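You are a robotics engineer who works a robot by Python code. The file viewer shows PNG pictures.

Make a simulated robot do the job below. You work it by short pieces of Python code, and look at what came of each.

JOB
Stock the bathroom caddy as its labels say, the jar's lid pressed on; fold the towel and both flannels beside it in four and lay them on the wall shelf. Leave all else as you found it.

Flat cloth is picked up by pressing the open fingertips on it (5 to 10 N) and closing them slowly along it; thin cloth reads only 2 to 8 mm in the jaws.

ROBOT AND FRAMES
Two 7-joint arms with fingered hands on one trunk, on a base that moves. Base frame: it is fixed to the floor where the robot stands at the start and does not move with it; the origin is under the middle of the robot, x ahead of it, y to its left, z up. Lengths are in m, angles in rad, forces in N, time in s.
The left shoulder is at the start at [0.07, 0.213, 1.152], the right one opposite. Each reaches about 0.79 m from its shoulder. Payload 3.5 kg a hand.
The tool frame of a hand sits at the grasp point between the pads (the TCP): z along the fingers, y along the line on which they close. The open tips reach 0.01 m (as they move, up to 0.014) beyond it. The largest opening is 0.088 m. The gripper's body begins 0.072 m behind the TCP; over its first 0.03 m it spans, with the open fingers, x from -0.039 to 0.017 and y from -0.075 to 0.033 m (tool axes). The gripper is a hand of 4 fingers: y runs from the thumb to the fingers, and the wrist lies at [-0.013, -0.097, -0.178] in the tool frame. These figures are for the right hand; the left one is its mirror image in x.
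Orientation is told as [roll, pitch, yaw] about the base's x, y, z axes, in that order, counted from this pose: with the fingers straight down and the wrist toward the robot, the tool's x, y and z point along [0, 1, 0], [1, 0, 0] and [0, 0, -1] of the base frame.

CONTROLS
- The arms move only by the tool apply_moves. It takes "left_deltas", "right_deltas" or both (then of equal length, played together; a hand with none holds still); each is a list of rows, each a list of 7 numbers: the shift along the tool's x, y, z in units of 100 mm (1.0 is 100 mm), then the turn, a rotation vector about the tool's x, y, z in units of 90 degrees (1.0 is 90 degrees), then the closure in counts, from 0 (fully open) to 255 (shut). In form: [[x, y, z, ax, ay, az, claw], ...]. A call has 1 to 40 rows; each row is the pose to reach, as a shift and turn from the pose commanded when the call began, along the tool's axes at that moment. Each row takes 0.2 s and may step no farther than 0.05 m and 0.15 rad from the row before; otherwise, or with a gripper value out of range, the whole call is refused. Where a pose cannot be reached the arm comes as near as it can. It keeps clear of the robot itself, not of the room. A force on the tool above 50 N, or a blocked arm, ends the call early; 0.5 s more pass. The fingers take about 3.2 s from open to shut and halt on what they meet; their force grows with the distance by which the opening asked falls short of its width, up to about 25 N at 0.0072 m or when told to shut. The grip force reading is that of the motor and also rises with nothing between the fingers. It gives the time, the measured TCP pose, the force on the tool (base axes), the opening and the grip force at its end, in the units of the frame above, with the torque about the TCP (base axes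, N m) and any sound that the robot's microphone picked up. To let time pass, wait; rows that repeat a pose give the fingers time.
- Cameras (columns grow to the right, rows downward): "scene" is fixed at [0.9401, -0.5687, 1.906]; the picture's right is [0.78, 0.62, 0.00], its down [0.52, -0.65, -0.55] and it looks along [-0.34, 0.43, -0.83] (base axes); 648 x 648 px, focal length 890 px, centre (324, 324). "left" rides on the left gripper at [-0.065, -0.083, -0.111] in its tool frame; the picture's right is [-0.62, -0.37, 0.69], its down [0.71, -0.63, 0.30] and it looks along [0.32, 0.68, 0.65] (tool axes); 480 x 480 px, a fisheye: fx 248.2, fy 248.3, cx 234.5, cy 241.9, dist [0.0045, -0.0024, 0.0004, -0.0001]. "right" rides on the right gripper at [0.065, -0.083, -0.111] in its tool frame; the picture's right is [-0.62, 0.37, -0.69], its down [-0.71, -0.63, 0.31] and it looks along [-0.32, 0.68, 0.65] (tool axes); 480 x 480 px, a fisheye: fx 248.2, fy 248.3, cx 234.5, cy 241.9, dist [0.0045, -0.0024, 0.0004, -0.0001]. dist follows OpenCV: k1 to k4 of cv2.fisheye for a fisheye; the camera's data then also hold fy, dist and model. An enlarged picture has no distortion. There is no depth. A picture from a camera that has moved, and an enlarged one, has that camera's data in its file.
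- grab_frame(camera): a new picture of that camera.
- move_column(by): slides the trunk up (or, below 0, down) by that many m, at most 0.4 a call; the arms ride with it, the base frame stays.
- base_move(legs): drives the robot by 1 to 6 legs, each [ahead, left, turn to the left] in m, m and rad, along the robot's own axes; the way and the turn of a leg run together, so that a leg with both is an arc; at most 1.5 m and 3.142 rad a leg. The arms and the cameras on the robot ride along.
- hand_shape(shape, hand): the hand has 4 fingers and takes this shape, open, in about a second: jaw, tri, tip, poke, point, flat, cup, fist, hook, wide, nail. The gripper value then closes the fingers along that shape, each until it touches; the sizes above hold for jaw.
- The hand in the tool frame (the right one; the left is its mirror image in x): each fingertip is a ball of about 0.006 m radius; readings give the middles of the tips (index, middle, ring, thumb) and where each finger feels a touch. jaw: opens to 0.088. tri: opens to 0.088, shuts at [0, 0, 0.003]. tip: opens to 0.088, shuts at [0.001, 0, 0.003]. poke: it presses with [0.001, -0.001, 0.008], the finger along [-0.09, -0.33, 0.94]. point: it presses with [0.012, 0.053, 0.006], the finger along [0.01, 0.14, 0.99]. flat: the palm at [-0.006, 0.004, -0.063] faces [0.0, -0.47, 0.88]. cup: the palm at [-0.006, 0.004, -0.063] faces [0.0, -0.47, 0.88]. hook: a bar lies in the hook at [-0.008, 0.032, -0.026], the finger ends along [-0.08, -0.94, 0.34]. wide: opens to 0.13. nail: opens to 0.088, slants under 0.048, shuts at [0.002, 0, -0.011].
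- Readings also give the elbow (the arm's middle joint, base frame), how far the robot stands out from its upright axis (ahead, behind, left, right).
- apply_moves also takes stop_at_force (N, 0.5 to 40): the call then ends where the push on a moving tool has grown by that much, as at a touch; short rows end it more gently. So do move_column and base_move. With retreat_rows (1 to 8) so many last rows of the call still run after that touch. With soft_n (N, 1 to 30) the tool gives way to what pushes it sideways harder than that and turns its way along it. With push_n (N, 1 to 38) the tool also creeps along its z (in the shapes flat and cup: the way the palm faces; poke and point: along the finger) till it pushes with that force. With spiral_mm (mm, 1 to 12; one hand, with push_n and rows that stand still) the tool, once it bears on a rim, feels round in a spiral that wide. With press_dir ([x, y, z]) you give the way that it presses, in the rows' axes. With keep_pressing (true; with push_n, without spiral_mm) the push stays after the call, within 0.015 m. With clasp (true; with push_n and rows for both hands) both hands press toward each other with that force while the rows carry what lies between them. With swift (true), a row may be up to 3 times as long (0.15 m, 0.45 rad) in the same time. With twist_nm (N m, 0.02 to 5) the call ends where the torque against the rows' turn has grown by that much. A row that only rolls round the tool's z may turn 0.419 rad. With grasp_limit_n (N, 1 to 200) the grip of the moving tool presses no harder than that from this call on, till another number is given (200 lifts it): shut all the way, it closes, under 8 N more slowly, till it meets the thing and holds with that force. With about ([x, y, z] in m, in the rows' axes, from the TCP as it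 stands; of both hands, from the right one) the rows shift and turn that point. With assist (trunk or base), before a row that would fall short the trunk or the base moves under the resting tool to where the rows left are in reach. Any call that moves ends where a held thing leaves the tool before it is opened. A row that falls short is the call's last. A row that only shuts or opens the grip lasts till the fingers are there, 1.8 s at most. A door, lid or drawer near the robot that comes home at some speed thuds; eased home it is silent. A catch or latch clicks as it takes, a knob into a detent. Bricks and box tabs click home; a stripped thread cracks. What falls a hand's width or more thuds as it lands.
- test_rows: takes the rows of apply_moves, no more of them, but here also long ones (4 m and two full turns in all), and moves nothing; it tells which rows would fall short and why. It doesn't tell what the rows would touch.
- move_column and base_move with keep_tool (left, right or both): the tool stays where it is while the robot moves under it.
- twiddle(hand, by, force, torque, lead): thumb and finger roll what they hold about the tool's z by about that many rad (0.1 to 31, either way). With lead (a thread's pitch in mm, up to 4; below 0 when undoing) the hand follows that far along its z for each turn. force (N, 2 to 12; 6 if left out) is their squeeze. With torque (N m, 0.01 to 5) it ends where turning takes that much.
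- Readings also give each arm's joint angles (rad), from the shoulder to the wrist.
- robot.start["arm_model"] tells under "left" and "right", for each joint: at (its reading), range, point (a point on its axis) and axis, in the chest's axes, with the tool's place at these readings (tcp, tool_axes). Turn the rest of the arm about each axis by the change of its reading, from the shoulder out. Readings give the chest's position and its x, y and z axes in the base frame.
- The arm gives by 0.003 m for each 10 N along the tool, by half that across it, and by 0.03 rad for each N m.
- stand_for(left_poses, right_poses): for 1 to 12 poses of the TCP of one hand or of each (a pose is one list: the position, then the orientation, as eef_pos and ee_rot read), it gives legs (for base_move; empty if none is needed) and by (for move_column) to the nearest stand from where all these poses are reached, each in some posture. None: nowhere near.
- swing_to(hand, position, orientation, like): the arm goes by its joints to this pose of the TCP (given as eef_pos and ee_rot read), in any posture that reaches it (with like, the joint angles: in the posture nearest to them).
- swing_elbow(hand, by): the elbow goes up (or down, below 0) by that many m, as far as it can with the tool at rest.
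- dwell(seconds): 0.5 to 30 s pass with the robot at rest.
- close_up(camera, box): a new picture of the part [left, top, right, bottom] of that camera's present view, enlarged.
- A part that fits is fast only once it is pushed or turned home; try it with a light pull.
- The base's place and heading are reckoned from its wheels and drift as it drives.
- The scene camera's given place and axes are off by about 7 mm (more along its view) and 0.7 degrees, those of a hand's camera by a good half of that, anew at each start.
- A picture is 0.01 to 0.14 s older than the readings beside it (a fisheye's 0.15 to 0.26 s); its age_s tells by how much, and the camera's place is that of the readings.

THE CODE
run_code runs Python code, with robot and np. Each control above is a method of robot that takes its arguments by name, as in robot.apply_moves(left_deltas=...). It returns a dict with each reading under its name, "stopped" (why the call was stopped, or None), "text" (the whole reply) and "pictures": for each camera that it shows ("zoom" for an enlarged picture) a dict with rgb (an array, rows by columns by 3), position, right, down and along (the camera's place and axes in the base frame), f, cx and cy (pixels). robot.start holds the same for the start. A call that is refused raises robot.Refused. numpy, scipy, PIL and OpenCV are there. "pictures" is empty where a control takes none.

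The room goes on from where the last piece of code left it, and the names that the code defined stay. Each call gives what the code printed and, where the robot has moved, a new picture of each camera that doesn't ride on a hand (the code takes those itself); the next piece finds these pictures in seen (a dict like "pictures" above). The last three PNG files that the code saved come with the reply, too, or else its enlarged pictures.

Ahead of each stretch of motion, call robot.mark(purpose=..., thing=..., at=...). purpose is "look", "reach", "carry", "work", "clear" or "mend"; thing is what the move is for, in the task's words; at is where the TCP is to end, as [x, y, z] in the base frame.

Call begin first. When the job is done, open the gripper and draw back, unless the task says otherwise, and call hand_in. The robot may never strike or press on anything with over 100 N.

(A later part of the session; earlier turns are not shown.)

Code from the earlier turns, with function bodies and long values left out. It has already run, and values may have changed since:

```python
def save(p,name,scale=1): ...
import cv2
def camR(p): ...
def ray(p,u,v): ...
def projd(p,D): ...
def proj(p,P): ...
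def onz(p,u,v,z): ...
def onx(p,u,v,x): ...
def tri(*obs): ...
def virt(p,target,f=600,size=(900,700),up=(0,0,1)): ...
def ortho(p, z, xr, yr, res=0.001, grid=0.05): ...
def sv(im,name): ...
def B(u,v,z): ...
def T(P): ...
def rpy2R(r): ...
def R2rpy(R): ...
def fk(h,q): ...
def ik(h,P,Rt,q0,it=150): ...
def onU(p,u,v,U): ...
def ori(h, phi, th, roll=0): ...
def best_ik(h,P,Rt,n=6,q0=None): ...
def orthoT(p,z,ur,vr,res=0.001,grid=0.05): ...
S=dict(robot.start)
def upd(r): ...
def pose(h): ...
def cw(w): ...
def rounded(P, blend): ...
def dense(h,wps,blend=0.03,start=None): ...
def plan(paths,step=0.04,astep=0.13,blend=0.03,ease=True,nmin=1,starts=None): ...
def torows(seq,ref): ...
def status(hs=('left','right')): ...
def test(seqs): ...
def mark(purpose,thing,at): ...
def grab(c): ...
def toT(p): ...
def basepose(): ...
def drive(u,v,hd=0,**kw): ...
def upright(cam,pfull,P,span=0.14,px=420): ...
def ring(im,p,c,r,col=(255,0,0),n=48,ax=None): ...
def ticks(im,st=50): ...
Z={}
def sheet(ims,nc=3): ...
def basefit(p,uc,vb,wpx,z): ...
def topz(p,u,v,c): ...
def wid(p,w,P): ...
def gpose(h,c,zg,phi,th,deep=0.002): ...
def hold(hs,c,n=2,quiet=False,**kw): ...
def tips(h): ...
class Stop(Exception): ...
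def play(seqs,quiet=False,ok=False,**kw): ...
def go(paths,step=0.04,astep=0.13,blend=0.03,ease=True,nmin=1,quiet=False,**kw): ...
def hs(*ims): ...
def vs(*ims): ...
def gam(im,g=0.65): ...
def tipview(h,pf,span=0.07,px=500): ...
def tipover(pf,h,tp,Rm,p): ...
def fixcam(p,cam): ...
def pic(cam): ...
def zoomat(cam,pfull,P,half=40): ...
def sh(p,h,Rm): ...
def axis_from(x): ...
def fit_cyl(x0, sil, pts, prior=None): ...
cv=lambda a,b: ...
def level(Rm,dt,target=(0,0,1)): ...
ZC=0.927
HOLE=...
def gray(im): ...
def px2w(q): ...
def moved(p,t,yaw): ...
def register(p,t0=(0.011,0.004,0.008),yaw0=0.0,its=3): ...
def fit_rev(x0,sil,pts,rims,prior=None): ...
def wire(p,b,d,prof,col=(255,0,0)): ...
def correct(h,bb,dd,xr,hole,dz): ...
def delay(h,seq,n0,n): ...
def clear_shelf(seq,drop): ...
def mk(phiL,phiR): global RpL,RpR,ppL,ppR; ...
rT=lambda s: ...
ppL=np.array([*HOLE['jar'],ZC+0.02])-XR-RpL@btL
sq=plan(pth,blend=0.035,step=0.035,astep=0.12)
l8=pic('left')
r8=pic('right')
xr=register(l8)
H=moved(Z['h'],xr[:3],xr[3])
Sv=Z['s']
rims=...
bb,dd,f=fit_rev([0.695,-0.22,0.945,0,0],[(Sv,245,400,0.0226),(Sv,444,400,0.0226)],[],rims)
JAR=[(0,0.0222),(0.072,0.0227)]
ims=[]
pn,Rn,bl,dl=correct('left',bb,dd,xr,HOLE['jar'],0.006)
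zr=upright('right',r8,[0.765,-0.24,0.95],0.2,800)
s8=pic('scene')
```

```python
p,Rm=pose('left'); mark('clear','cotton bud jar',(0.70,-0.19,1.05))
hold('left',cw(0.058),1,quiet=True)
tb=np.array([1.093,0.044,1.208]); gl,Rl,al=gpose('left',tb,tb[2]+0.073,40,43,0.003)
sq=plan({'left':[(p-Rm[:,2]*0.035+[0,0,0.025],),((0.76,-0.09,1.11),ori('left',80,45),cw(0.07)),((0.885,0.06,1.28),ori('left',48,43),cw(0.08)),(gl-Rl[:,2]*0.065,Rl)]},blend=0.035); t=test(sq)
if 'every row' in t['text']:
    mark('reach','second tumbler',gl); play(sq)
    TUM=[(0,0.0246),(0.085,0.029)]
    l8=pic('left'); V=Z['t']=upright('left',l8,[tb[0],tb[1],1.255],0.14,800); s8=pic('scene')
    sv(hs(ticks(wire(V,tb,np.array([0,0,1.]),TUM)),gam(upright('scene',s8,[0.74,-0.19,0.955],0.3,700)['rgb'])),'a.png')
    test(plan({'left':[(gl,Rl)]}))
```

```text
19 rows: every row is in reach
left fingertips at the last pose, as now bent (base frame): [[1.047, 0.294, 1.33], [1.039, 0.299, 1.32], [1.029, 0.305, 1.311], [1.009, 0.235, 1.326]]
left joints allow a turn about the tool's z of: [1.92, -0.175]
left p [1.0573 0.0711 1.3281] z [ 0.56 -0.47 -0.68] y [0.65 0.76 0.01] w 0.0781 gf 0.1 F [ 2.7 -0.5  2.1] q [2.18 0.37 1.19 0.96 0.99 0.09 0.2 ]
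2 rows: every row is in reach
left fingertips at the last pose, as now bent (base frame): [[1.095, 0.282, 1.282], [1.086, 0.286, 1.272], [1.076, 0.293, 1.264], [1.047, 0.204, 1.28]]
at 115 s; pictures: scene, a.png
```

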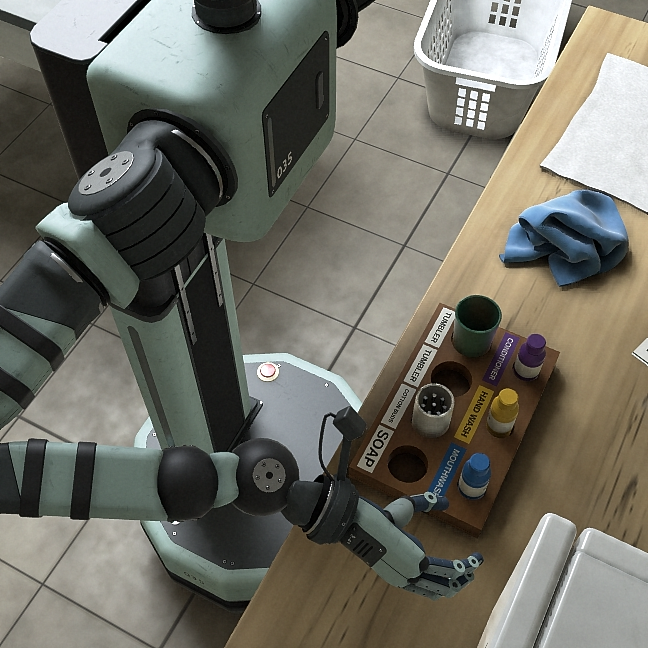

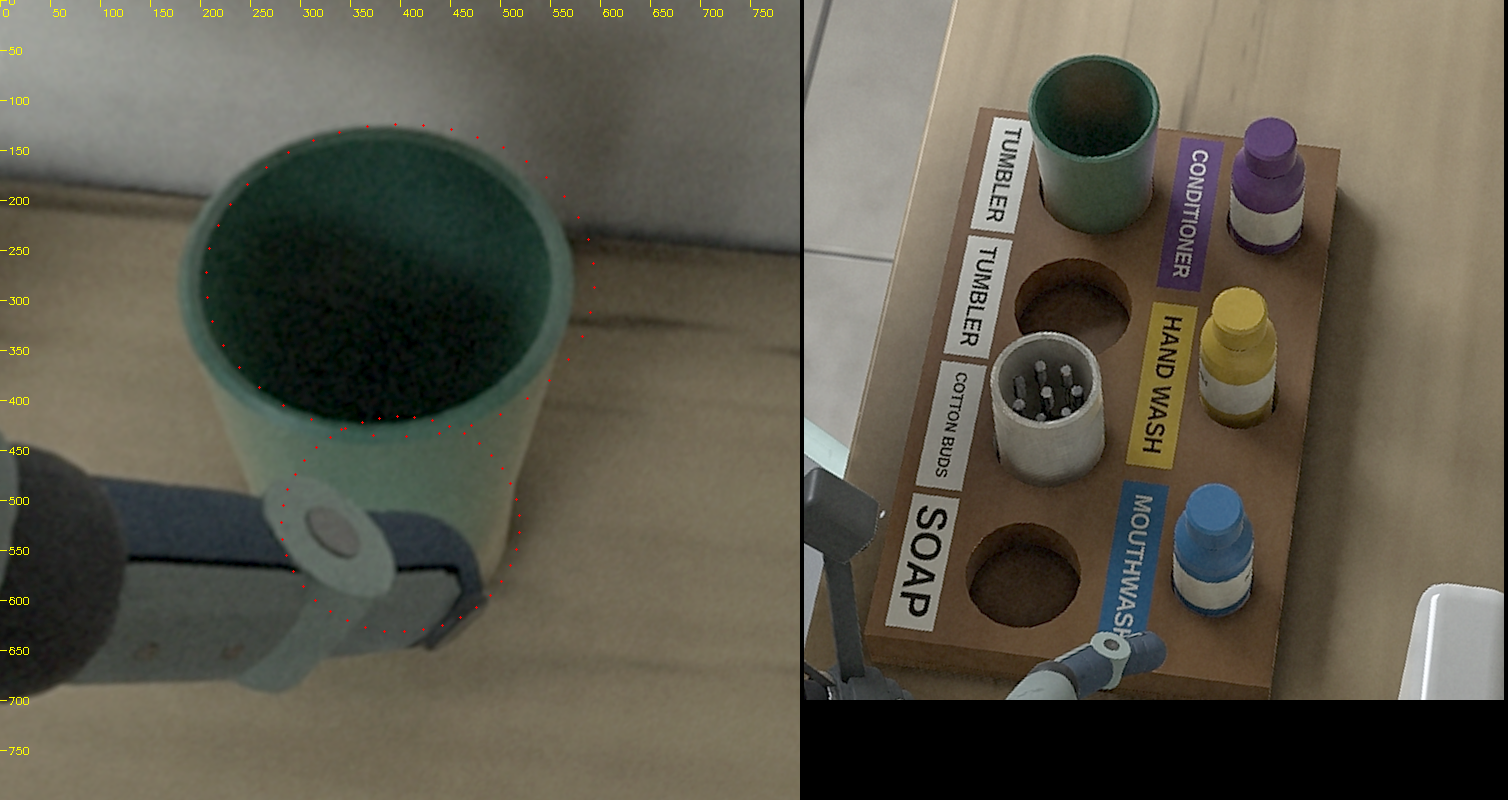

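```python
rT=lambda s:0.0246+(0.029-0.0246)*s/0.085
rims=[(V,*q,0.085,0.029) for q in [(179,280),(574,278),(385,124),(378,441),(238,172),(522,172)]]
tb,_,f=fit_rev([1.09,0.04,1.21,0,0],[(V,248,480,rT),(V,515,500,rT)],[],rims,prior=lambda b,d:[d[0],d[1]]); print(tb,f.round(1))
gl,Rl,al=gpose('left',tb,tb[2]+0.073,40,43,0.003)
go({'left':[(gl-Rl[:,2]*0.03,Rl),(gl,Rl,cw(0.075))]},step=0.02,blend=0.01,quiet=True)
r=hold('left',255,2,grasp_limit_n=14); print(r['left_fingertips'],r.get('left_touch'))
pL,RL_=pose('left'); btL=RL_.T@(tb-pL); dtL=RL_.T@np.array([0,0,1.])
mark('carry','second tumbler',(0.69,-0.165,0.99))
if S['left_grip_width']>0.04:
    r=go({'left':[(pL+[-0.008,0,0.018],)]},step=0.007); print(r['left_fingertips'],r.get('left_touch'))
l8=pic('left'); p,Rm=pose('left'); Z['t']=upright('left',l8,p-[0,0,0.02],0.14,800)
sv(ticks(wire(Z['t'],p+Rm@btL,Rm@dtL,TUM)),'a.png')
```

```text
[1.0916 0.047  1.2091] [-0.7 -0.1  0.5 -0.1 -0.   0.3  0.1  0.1 -0.   0. ]
left joints allow a turn about the tool's z of: [1.745, 0.0]
left p [1.0936 0.0461 1.2823] z [ 0.56 -0.47 -0.68] y [ 0.64  0.77 -0.  ] w 0.0467 gf 13.4 F [ 2.8 -0.   2.2] q [2.05 0.23 1.15 0.75 0.9  0.07 0.19]
[[-0.0046, 0.027, 0.003], [0.0092, 0.0282, 0.0027], [0.0234, 0.0261, 0.0001], [-0.0012, -0.0342, 0.0016]] [[-0.0044, 0.0233, 0.0032], [0.0087, 0.0238, 0.0028], [0.022, 0.0211, 0.0007], [-0.0001, -0.0301, -0.0015]]
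left joints allow a turn about the tool's z of: [1.745, -0.175]
left p [1.0858 0.0463 1.3001] z [ 0.56 -0.47 -0.68] y [ 0.64  0.77 -0.  ] w 0.047 gf 13.4 F [ 2.6 -0.2  0.9] q [2.09 0.24 1.16 0.77 0.93 0.05 0.19]
[[-0.0046, 0.027, 0.003], [0.0092, 0.0282, 0.0027], [0.0234, 0.0261, 0.0001], [0.0004, -0.033, 0.0016]] [[-0.004, 0.0237, 0.0035], [0.0106, 0.0242, 0.0032], [0.0218, 0.0222, 0.0003], [0.0003, -0.0295, -0.0008]]
at 120 s; pictures: scene, a.png
```

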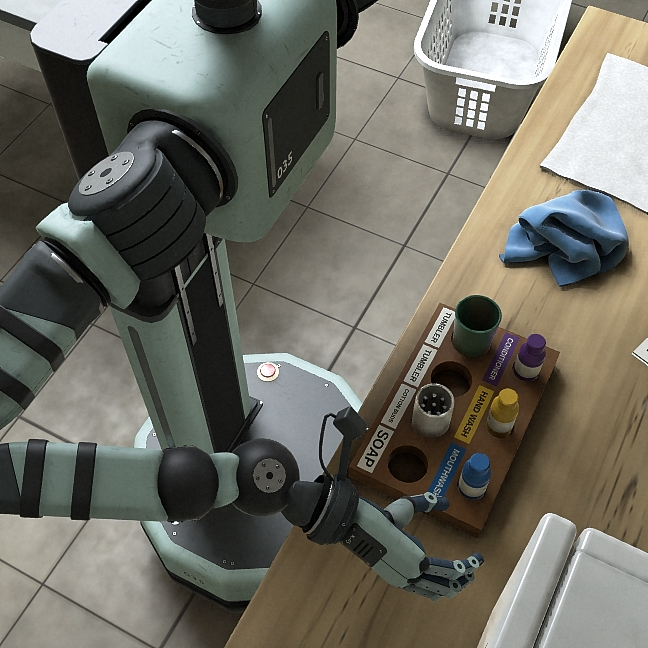

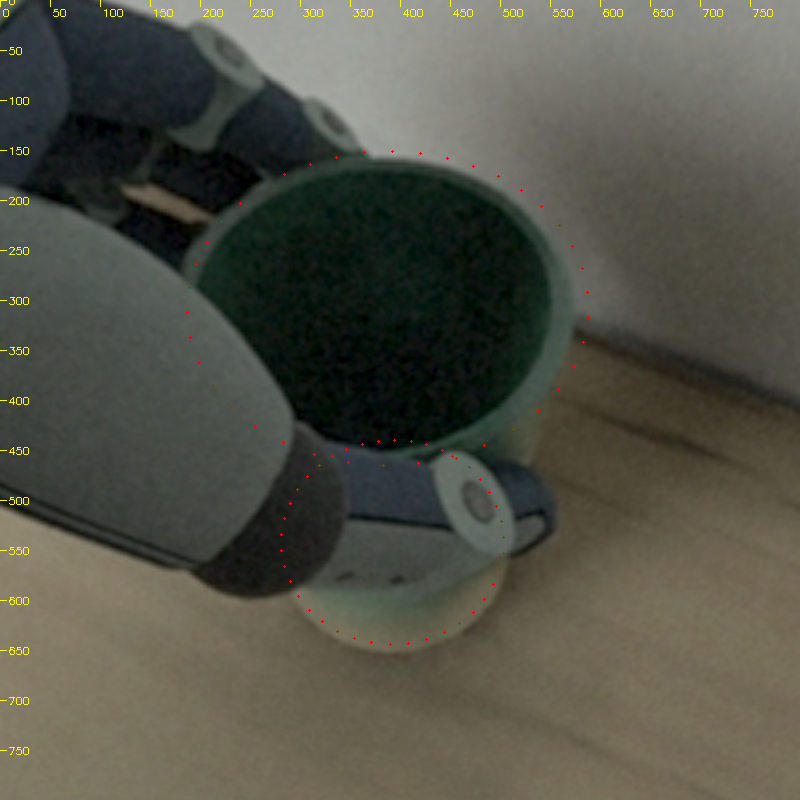

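```python
V=Z['t']
rims=[(V,*q,0.085,0.029) for q in [(182,268),(250,186),(380,156),(510,196),(574,310),(540,395)]]+[(V,*q,0,0.0246) for q in [(390,653),(310,620),(475,618),(506,570)]]
b3,d3,f=fit_rev([*(p+Rm@btL),0,0],[(V,535,445,rT)],[],rims); btL=Rm.T@(b3-p); dtL=Rm.T@d3; print(btL,dtL,d3,f.round(1))
XR=np.array([0.010,0.0035,0.0095])
RpL=level(ori('left',95,45),dtL); ppL=np.array([*HOLE['t2'],ZC+0.025])-XR-RpL@btL
pth={'left':[((0.875,0.04,1.31),ori('left',52,44)),((0.81,-0.07,1.15),ori('left',80,45)),(ppL+[0.003,0,0.08],RpL),(ppL,)]}
sq=plan(pth,blend=0.025,step=0.035,astep=0.12); t=test(plan({'left':pth['left']+[(ppL-[0,0,0.046],)]},blend=0.025,step=0.035,astep=0.12))
print(clear_shelf(sq['left'],0.075),np.array([q[0]+q[1]@btL for q in sq['left']])[-8:])
if 'every row' in t['text']:
    mark('carry','second tumbler',ppL); play(sq)
    l8=pic('left'); s8=pic('scene')
    Z['h']=upright('left',l8,[0.69,-0.16,0.975],0.17,700); Z['s']=upright('scene',s8,[0.70,-0.157,0.98],0.17,700)
    sv(hs(*[ticks(gam(Z[k]['rgb'])) for k in('h','s')]),'a.png'); xr=register(l8)
```

```text
[ 0.0547 -0.0026  0.0473] [-0.7105  0.0172 -0.7035] [-0.0115  0.0358  0.9993] [-0.5 -0.4  0.6 -0.1 -0.2  0.2  0.1  0.   0.1 -0.2  0.5]
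22 rows: every row is in reach
left fingertips at the last pose, as now bent (base frame): [[0.735, -0.038, 0.971], [0.735, -0.028, 0.961], [0.732, -0.016, 0.953], [0.675, -0.04, 0.967]]
0.015877781642920308 [[ 0.7781 -0.089   1.0641]
 [ 0.7546 -0.1087  1.0528]
 [ 0.731  -0.1284  1.0414]
 [ 0.7075 -0.1482  1.0299]
 [ 0.6919 -0.1608  1.0054]
 [ 0.6901 -0.1612  0.9723]
 [ 0.6894 -0.1612  0.9524]
 [ 0.689  -0.1612  0.9425]]
left joints allow a turn about the tool's z of: [0.0, 0.0]
left p [ 0.6885 -0.1659  1.0155] z [-0.05 -0.71 -0.71] y [ 1.   -0.09  0.01] w 0.047 gf 14.2 F [ 2.4 -1.6  2.1] q [ 1.45  0.67  1.18  2.37  0.19  0.9  -0.46]
registered 89 [ 0.0097  0.0038  0.0099 -0.0018] med res 0.04
at 126 s; pictures: scene, a.png
```

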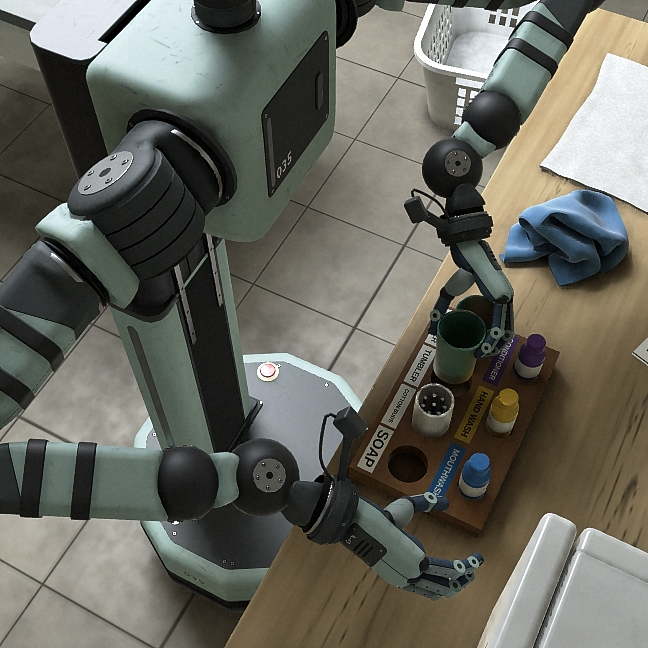

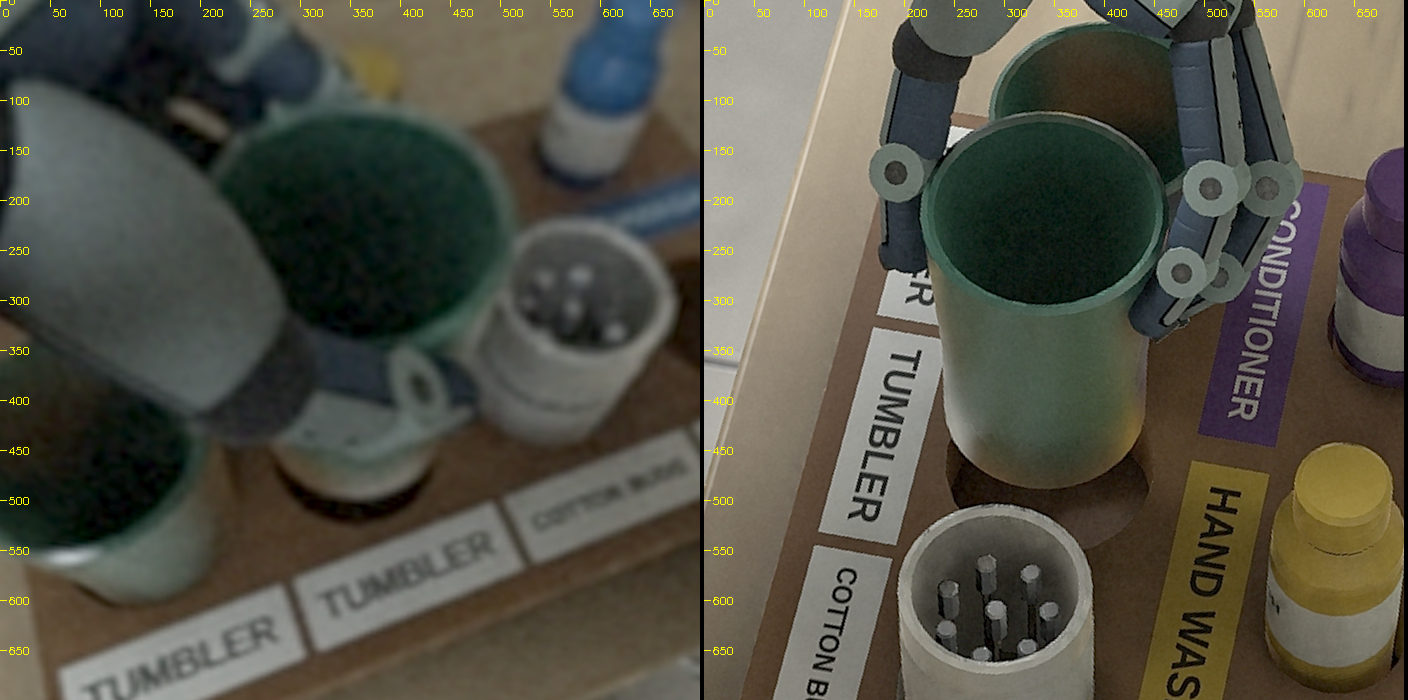

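```python
H=moved(Z['h'],xr[:3],xr[3]); Sv=Z['s']
rims=[(H,*q,0.085,0.0288) for q in [(212,168),(260,120),(350,98),(450,130),(514,230),(495,300)]]+[(H,*q,0,0.0243) for q in [(355,501),(290,474),(410,480)]]+[(Sv,*q,0.085,0.0288) for q in [(218,210),(463,215),(340,112),(340,315)]]+[(Sv,*q,0,0.0243) for q in [(340,488),(272,464),(410,464)]]
rT=lambda s:0.0243+(0.0288-0.0243)*s/0.085
bb,dd,f=fit_rev([0.695,-0.157,0.95,0,0],[(Sv,239,400,rT),(Sv,442,400,rT)],[],rims); print(bb,dd,f.round(1)); e=np.array([*HOLE['t2'],ZC])-bb; print('to hole',e)
if np.abs(f).max()<1.6 and np.abs(e[:2]).max()<0.006:
    pn,Rn,bl,dl=correct('left',bb,dd,xr,HOLE['t2'],0.006)
    go({'left':[(pn,Rn)]},step=0.01,nmin=2,quiet=True)
    r=go({'left':[(pn-[0,0,0.025],Rn)]},step=0.004,stop_at_force=4)
s8=pic('scene'); sv(gam(upright('scene',s8,[0.72,-0.17,0.955],0.24,900)['rgb']),'a.png')
```

```text
[ 0.6972 -0.1561  0.953 ] [ 0.0035 -0.0026  1.    ] [ 0.5  0.8 -0.   0.9  0.7 -0.5 -0.2  0.9  0.8 -0.   0.4 -0.5 -0.3 -0.4
 -0.3  0.  -0.1  0.3]
to hole [ 0.0018 -0.0016 -0.026 ]
left joints allow a turn about the tool's z of: [3.491, 0.0]
left joints allow a turn about the tool's z of: [3.491, 0.0]
left p [ 0.6894 -0.1671  0.9704] z [-0.05 -0.71 -0.7 ] y [ 1.   -0.09  0.02] w 0.0474 gf 14.4 F [ 1.9 -1.6  1.9] q [ 1.28  0.67  1.11  2.27 -0.12  0.86 -0.79]
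at 129 s; pictures: scene, a.png
```

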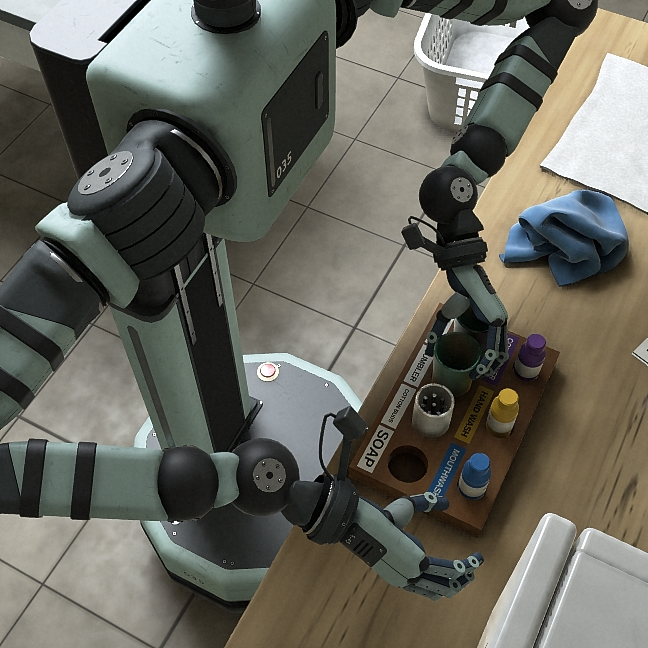

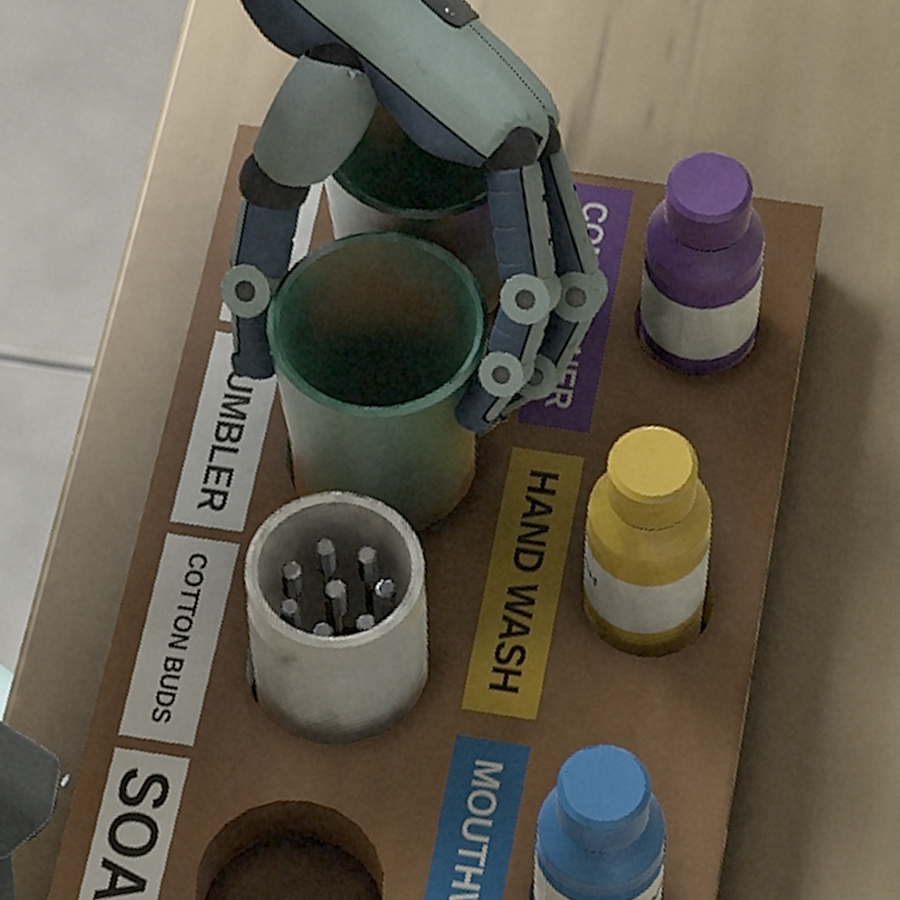

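```python
p,Rm=pose('left'); mark('clear','second tumbler',(0.70,-0.12,1.05))
hold('left',cw(0.067),1,quiet=True)
lid=np.array([1.004,0.173,1.209]); Rd=ori('left',85,90)
go1=[(p-Rm[:,2]*0.04+[0,0,0.015],),((0.79,-0.02,1.10),ori('left',90,60)),((0.87,0.15,1.275),ori('left',85,85),cw(0.07)),(lid+[-0.012,0,0.062],Rd)]
for phi in (90,105):
    Rj=ori('left',phi,90)
    t=test(plan({'left':go1+[(lid+[0,0,0.01],),(lid+[0,0,0.04],),((0.86,0.12,1.25),),((0.78,-0.08,1.08),Rj),((0.689,-0.227,1.02),),((0.689,-0.227,0.975),)]},blend=0.03))
```

```text
35 rows: left hand would fall short: row 33, 34, 35 (row 33: the arm would meet the robot's body; short by 0.009 m and 0.0 rad; another posture of the arm reaches the last pose; with assist the robot looks for a place from which the rows are in reach)
left fingertips at the last pose, as now bent (base frame): [[0.759, -0.092, 0.971], [0.757, -0.077, 0.972], [0.754, -0.065, 0.975], [0.679, -0.102, 0.972]]
35 rows: every row is in reach
left fingertips at the last pose, as now bent (base frame): [[0.759, -0.103, 0.971], [0.76, -0.088, 0.972], [0.761, -0.075, 0.975], [0.678, -0.092, 0.972]]
at 130 s; pictures: scene
```

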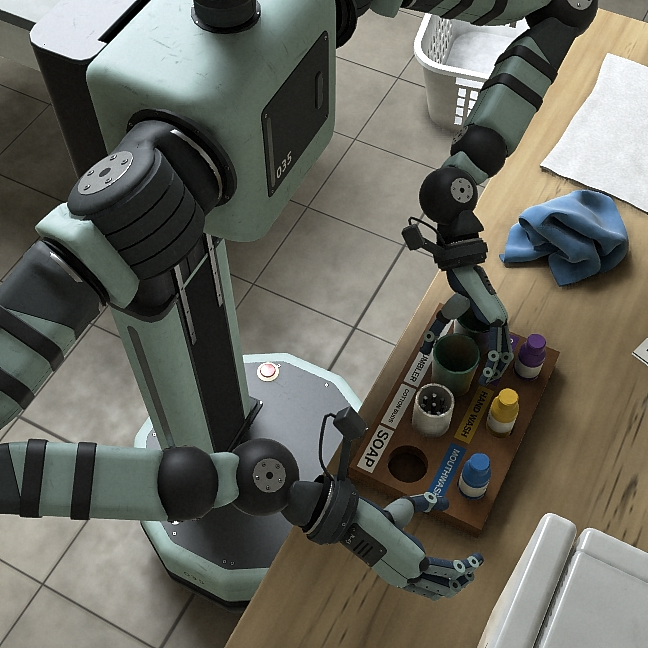

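```python
mark('reach','jar lid',lid+[0,0,0.01]); go({'left':go1},blend=0.035)
LID=[(0,0.0245),(0.012,0.0245)]
l8=pic('left'); V=upright('left',l8,lid+[0,0,0.006],0.11,800); s8=pic('scene')
sv(hs(ticks(wire(V,lid,np.array([0,0,1.]),LID)),gam(upright('scene',s8,[0.74,-0.19,0.955],0.3,800)['rgb'])),'a.png')
```

```text
left joints allow a turn about the tool's z of: [0.698, -1.047]
left p [0.9921 0.1735 1.272 ] z [ 0. -0. -1.] y [1.   0.08 0.  ] w 0.0691 gf 0.1 F [-0.1  0.   0.1] q [ 2.25  0.34  0.81  0.74  1.06 -0.51 -0.97]
at 134 s; pictures: scene, a.png
```

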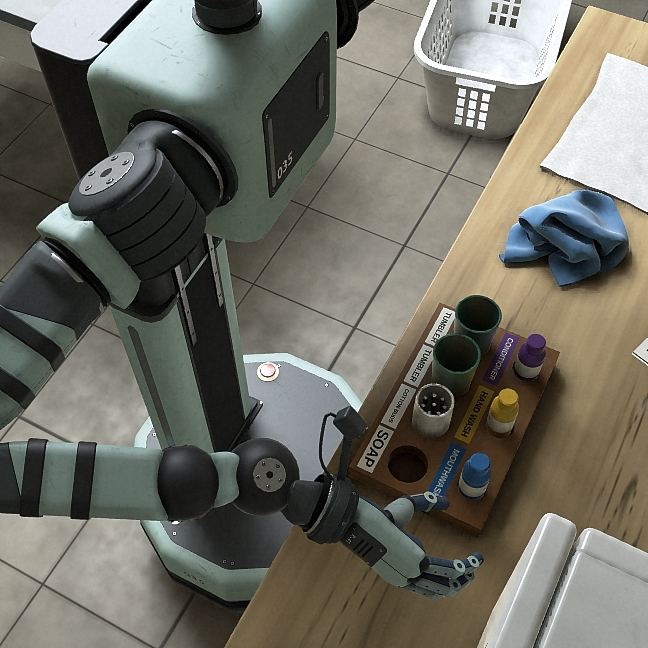

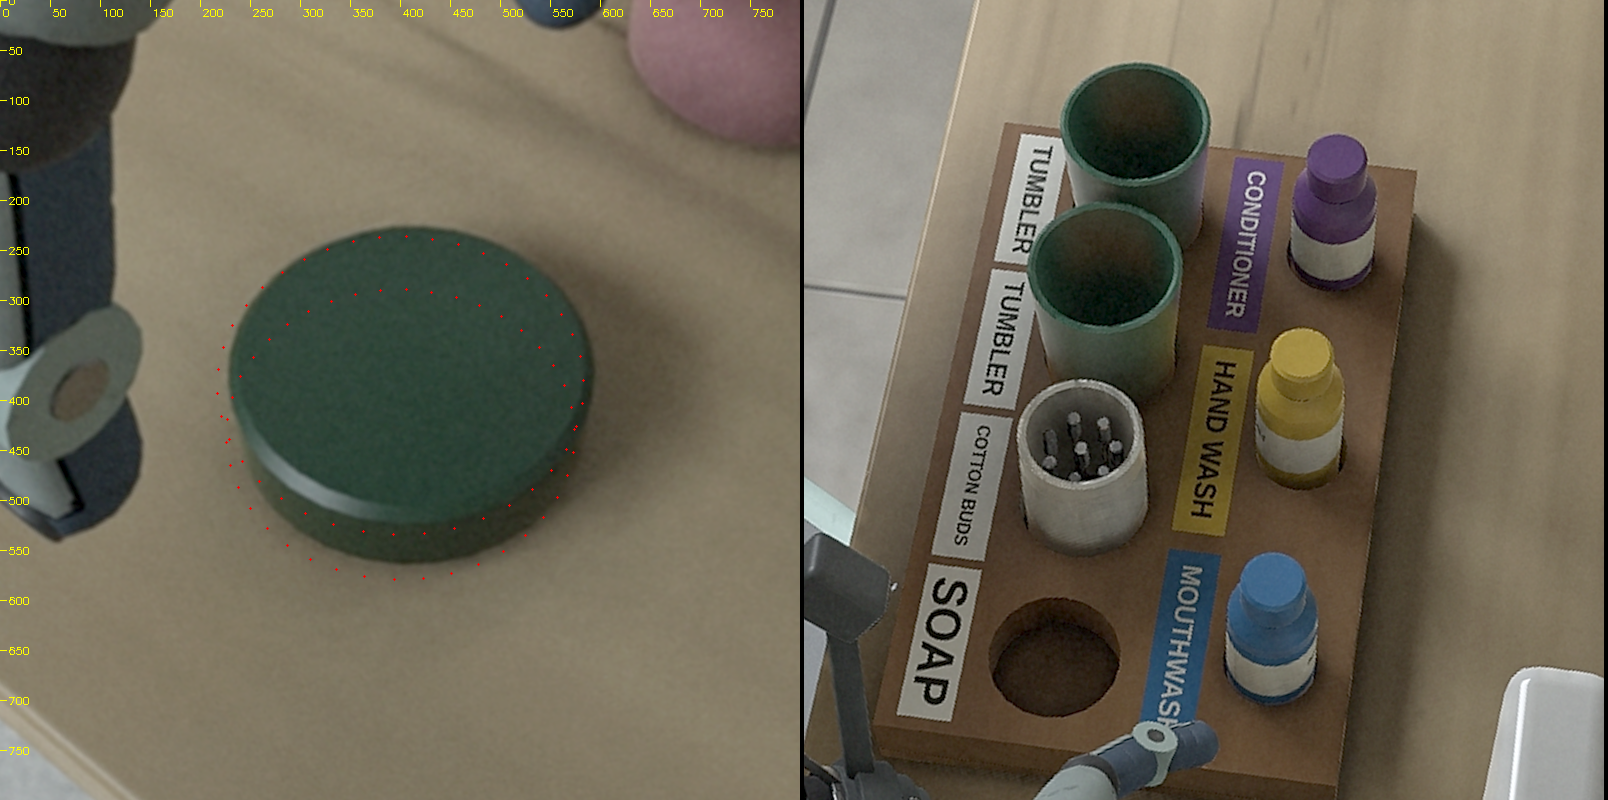

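```python
rims=[(V,*q,0.0108,0.0245) for q in [(228,375),(594,372),(412,226),(280,268),(545,272)]]+[(V,*q,0,0.0245) for q in [(412,564),(290,522),(535,520)]]
lb,_,f=fit_rev([*lid,0,0],[],[],rims,prior=lambda b,d:[d[0],d[1],(b[2]-1.209)*0.2]); print(lb,f.round(1))
g=lb-Rd[:,0]*0.004+Rd[:,1]*0.0005
go({'left':[(g+[0,0,0.018],Rd,cw(0.062))]},step=0.02,quiet=True)
r=go({'left':[(g+[0,0,0.006],Rd)]},step=0.003,stop_at_force=2.5)
```

```text
[1.0061 0.1728 1.2108] [ 0.   0.  -0.1  0.2  0.1  0.2 -0.   0.  -0.  -0.   0.4]
left joints allow a turn about the tool's z of: [0.698, -0.524]
STOPPED stopped in row 6 (left hand): the force on the tool changed by as much as was asked; the commanded pose now lies on the row's line, as far along as the tool got
left joints allow a turn about the tool's z of: [0.873, -0.524]|stopped in row 6 (left hand): the force on the tool changed by as much as was asked; the commanded pose now lies on the row's line, as far along as the tool got
left p [1.0076 0.1689 1.2205] z [ 0.    0.01 -1.  ] y [1.   0.09 0.  ] w 0.0614 gf 0.2 F [-0.   0.4  1.3] q [ 2.17  0.37  0.84  0.81  0.98 -0.4  -0.91]
at 137 s; pictures: scene
```

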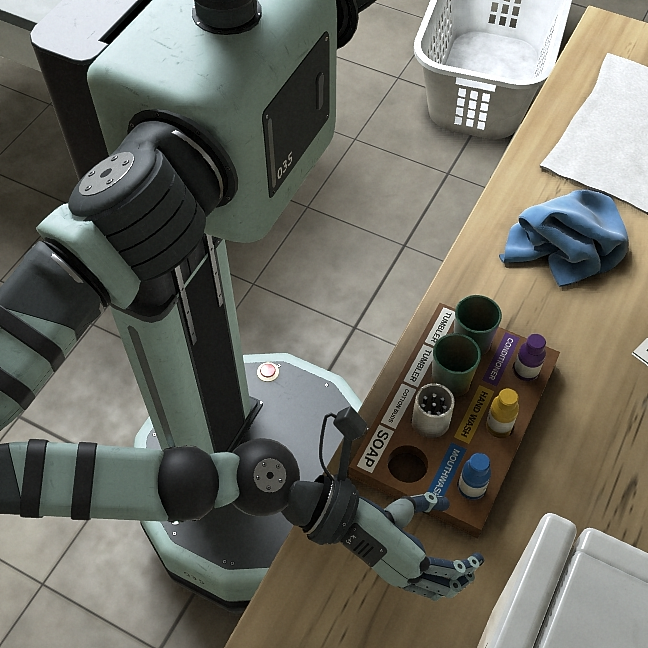

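```python
r=hold('left',255,2,grasp_limit_n=13); print(r['left_fingertips'],r.get('left_touch'))
pL,RL_=pose('left'); btL=RL_.T@(lb-pL); dtL=RL_.T@np.array([0,0,1.])
mark('carry','jar lid',(0.689,-0.227,0.985))
if S['left_grip_width']>0.03:
    r=go({'left':[(pL+[-0.005,0,0.02],)]},step=0.007); print(r['left_fingertips'],r.get('left_touch'))
l8=pic('left'); p,Rm=pose('left'); V=upright('left',l8,p,0.09,800)
sv(ticks(wire(V,p+Rm@btL,Rm@dtL,LID)),'a.png')
```

```text
left p [1.0061 0.1691 1.2208] z [ 0.    0.01 -1.  ] y [1.   0.09 0.  ] w 0.04 gf 13.1 F [ 0.5 -0.2  0.8] q [ 2.17  0.38  0.84  0.83  0.98 -0.39 -0.91]
[[-0.0049, 0.0248, 0.0036], [0.0093, 0.0265, 0.0029], [0.0233, 0.0209, 0.0], [-0.0007, -0.0278, 0.0019]] [[-0.0037, 0.0223, 0.0043], [0.0078, 0.0232, 0.0025], [0.0196, 0.0182, 0.0005], [-0.0004, -0.0249, 0.0019]]
left joints allow a turn about the tool's z of: [0.873, -0.524]
left p [1.001  0.1691 1.2401] z [ 0.    0.01 -1.  ] y [1.   0.08 0.  ] w 0.04 gf 9.1 F [0.2 0.1 0. ] q [ 2.21  0.36  0.82  0.8   1.01 -0.44 -0.92]
[[-0.0049, 0.0247, 0.0042], [0.0093, 0.0265, 0.0029], [0.0233, 0.0209, 0.0], [-0.0001, -0.0273, 0.0026]] [[-0.0042, 0.0216, 0.0025], [0.0082, 0.0228, 0.0036], [0.0196, 0.0176, -0.0005], [0.0005, -0.0239, 0.0027]]
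at 141 s; pictures: scene, a.png
```

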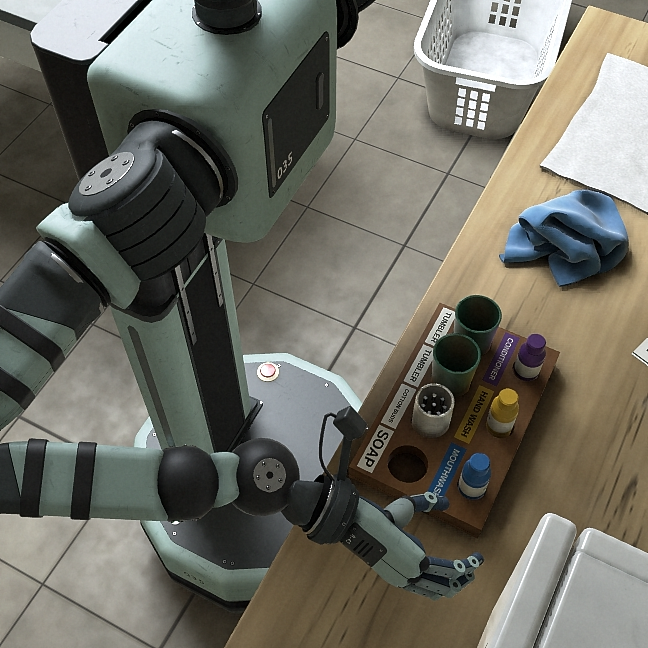

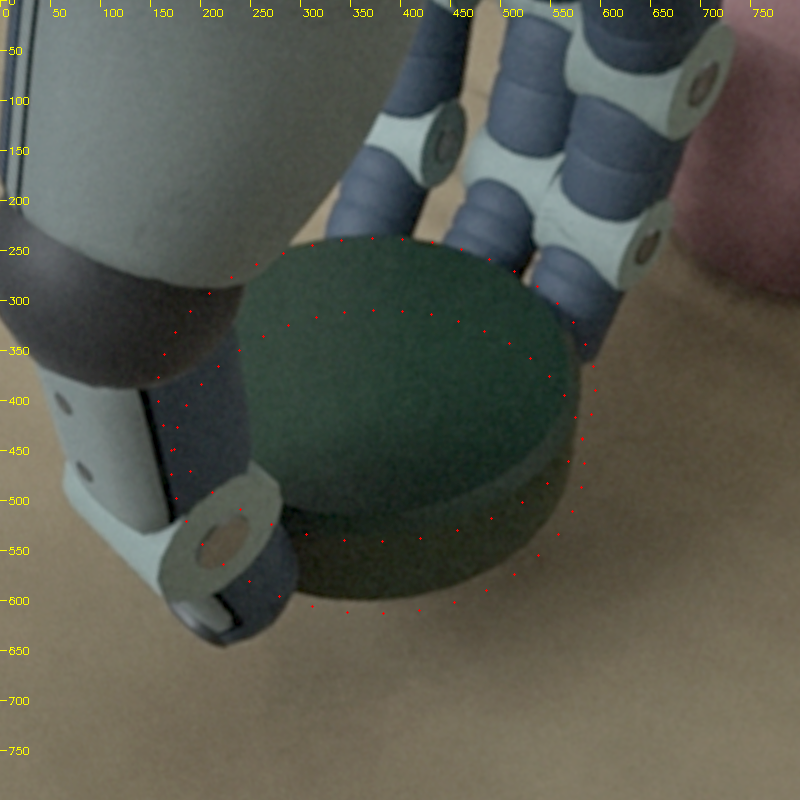

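```python
Rj=ori('left',110,90); pp=np.array([*HOLE['jar'],ZC+0.05+0.016])-XR-Rj@btL
sq=plan({'left':[((0.87,0.12,1.255),ori('left',92,90)),((0.79,-0.08,1.09),Rj),(pp+[0.004,0.005,0.045],),(pp,)]},blend=0.03,step=0.035); t=test(sq); print(clear_shelf(sq['left'],0.011))
if 'every row' in t['text']:
    play(sq)
    l8=pic('left'); s8=pic('scene'); r8=pic('right')
    Z['h']=upright('left',l8,[0.69,-0.227,0.975],0.11,700); Z['s']=upright('scene',s8,[0.70,-0.223,0.985],0.11,700)
    sv(hs(*[ticks(gam(Z[k]['rgb'])) for k in('h','s')]),'a.png'); xr=register(l8)
    sv(hs(cv2.resize(gam(l8['rgb']),None,fx=1.5,fy=1.5),cv2.resize(gam(r8['rgb']),None,fx=1.5,fy=1.5)),'b.png')
```

```text
20 rows: every row is in reach
left fingertips at the last pose, as now bent (base frame): [[0.745, -0.11, 0.991], [0.75, -0.097, 0.992], [0.746, -0.082, 0.995], [0.694, -0.097, 0.993]]
0.020909579508002762
left joints allow a turn about the tool's z of: [2.618, 0.0]
left p [ 0.6902 -0.2338  0.9958] z [ 0. -0. -1.] y [ 0.94 -0.34  0.  ] w 0.04 gf 9.2 F [-0.2 -0.1  0.2] q [ 2.01 -0.3   1.14  1.96  1.11  0.43  0.34]
registered 113 [0.0098 0.0079 0.0052 0.0018] med res 0.3
at 146 s; pictures: scene, a.png, b.png
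```

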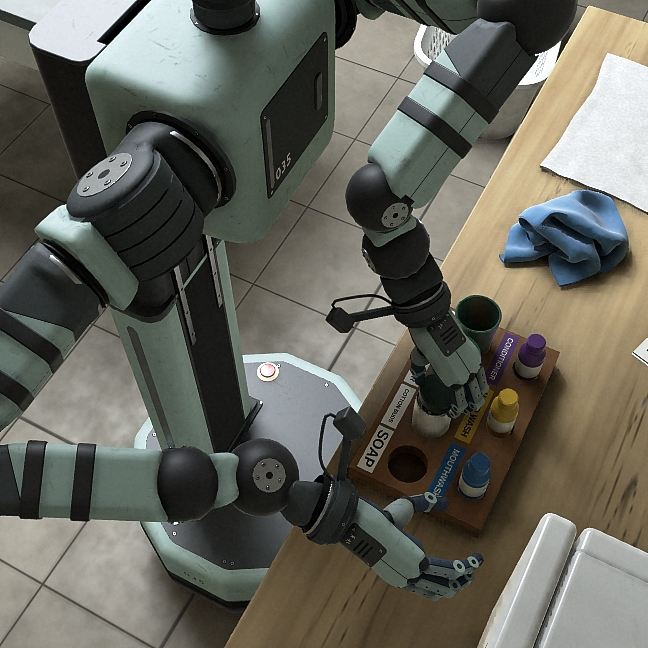

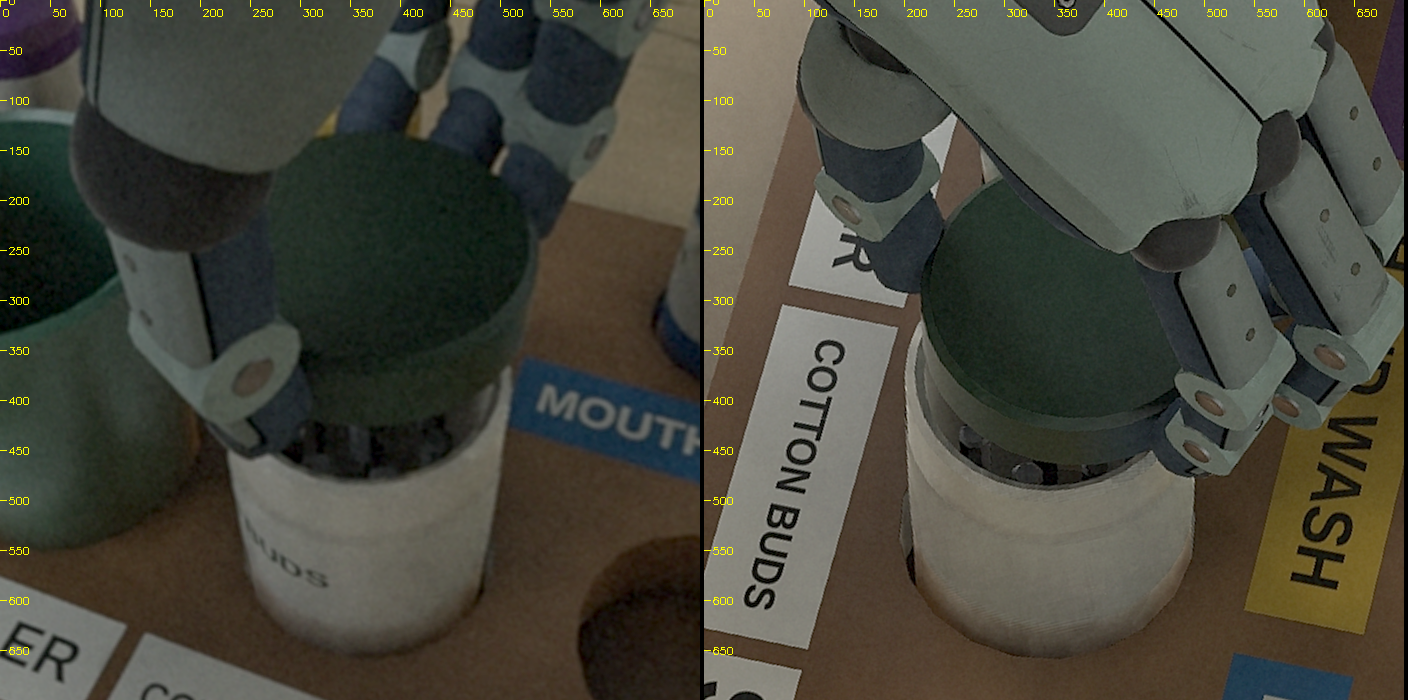

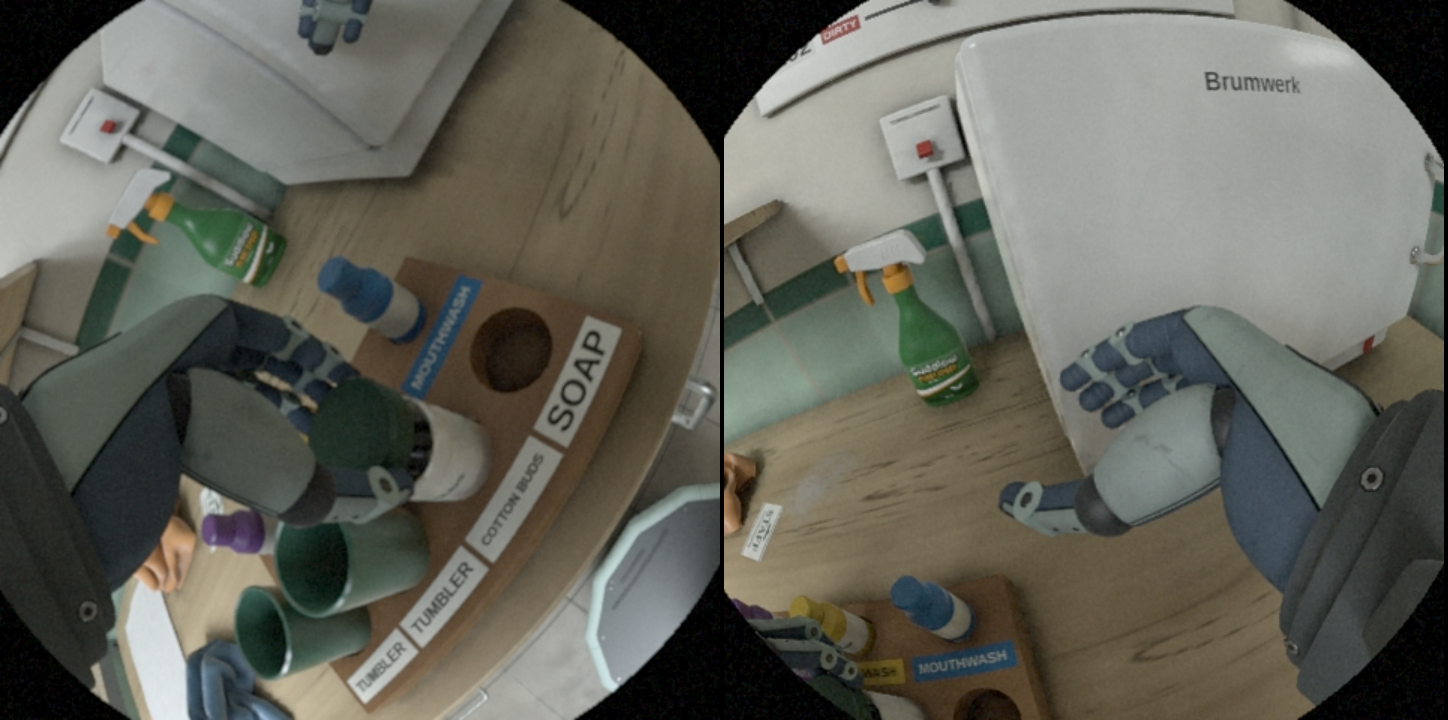

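```python
H=moved(Z['h'],xr[:3],xr[3]); Sv=Z['s']
rims=[(H,*q,0.072,0.0227) for q in [(513,385),(370,492),(460,462),(285,472)]]+[(Sv,*q,0.072,0.0227) for q in [(201,385),(345,503),(250,474),(430,480)]]
jb2,jd2,f=fit_rev([0.699,-0.2236,0.905,0,0],[(H,*q,0.0227) for q in [(238,520),(246,575),(502,460),(491,545)]]+[(Sv,*q,0.0227) for q in [(204,480),(209,550),(490,490)]],[],rims,prior=lambda b,d:[d[0]*0.02,d[1]*0.02]); jt=jb2+jd2*0.072; print('jar',jb2,jd2,jt,f.round(1))
rims=[(H,*q,0.0108,0.0245) for q in [(380,131),(538,255),(490,170),(310,140)]]+[(H,*q,0,0.0245) for q in [(370,427),(470,400),(510,350)]]+[(Sv,*q,0.0108,0.0245) for q in [(217,290),(255,208),(292,178)]]+[(Sv,*q,0,0.0245) for q in [(365,460),(270,425),(225,360),(440,447)]]
lb2,ld2,f=fit_rev([0.699,-0.2236,0.99,0,0],[],[],rims,prior=lambda b,d:[d[0]*0.01,d[1]*0.01]); print('lid',lb2,ld2,f.round(1)); print(jt-lb2)
ims=[]
for P_ in (H,Sv):
    im=wire(P_,lb2,ld2,[(0,0.0245),(0.0108,0.0245)]); ring(im,P_,jt,0.0227,(0,255,0)); ims.append(ticks(gam(im,0.75)))
sv(hs(*ims),'a.png')
```

```text
jar [ 0.6986 -0.2217  0.9045] [ 0.0116 -0.0132  0.9998] [ 0.6994 -0.2227  0.9765] [ 1.   0.7  0.2  1.6  0.3 -0.2  0.9 -0.3 -0.3 -1.3  0.3  0.5  0.3  0.8
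  0.2  0.2 -0.3]
lid [ 0.7038 -0.2199  0.9895] [-0.0472  0.0028  0.9989] [ 0.2  0.2  0.  -0.1 -0.   0.2 -0.7  0.2 -0.3 -0.1  0.   0.1  0.2 -0.1
 -0.5  0. ]
[-0.0044 -0.0027 -0.013 ]
at 146 s; pictures: a.png
```

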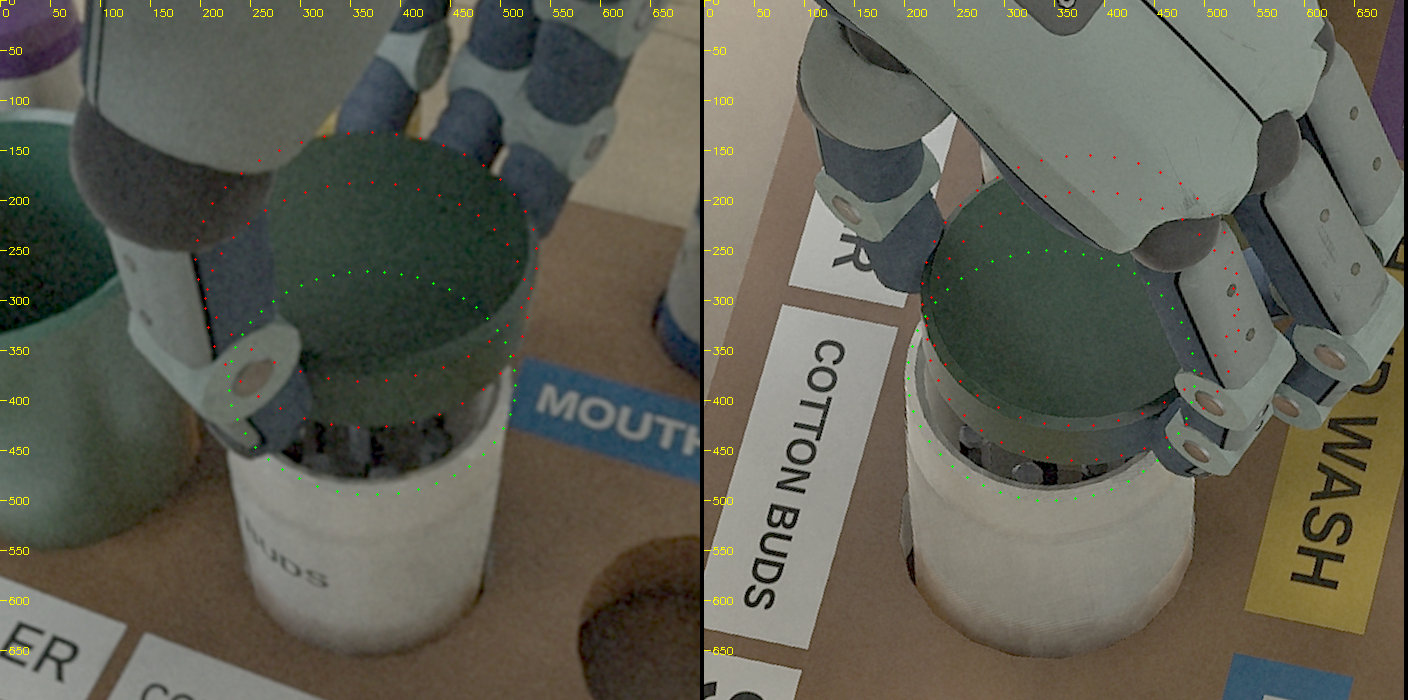

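```python
lb3,ld3,f=fit_rev([0.699,-0.2236,0.99,0,0],[],[],rims,prior=lambda b,d:[d[0],d[1]]); print('lid level',lb3,f.round(1),jt-lb3)
p,Rm=pose('left'); e=jt-(lb2+lb3)/2
go({'left':[(p+[e[0],e[1],e[2]+0.003],Rj)]},step=0.008,nmin=2)
l8=pic('left'); s8=pic('scene')
Z['h']=upright('left',l8,[0.69,-0.23,0.972],0.085,750); Z['s']=upright('scene',s8,[0.70,-0.223,0.978],0.085,750)
sv(hs(*[ticks(gam(Z[k]['rgb'],0.5)) for k in('h','s')]),'a.png'); xr=register(l8)
```

```text
lid level [ 0.7036 -0.2201  0.9899] [ 0.6 -0.1  0.2  0.1  0.6  0.5 -0.8  0.3 -0.5 -0.4 -0.   0.1  0.1 -0.3
 -0.  -0. ] [-0.0042 -0.0026 -0.0134]
left joints allow a turn about the tool's z of: [2.618, 0.0]
left p [ 0.6861 -0.236   0.9847] z [-0.  0. -1.] y [ 0.94 -0.35 -0.  ] w 0.04 gf 9.3 F [-0.  -0.2  0. ] q [ 1.96 -0.3   1.14  1.94  1.13  0.45  0.33]
registered 114 [0.0104 0.0073 0.0083 0.0037] med res 0.3
at 147 s; pictures: scene, a.png
```

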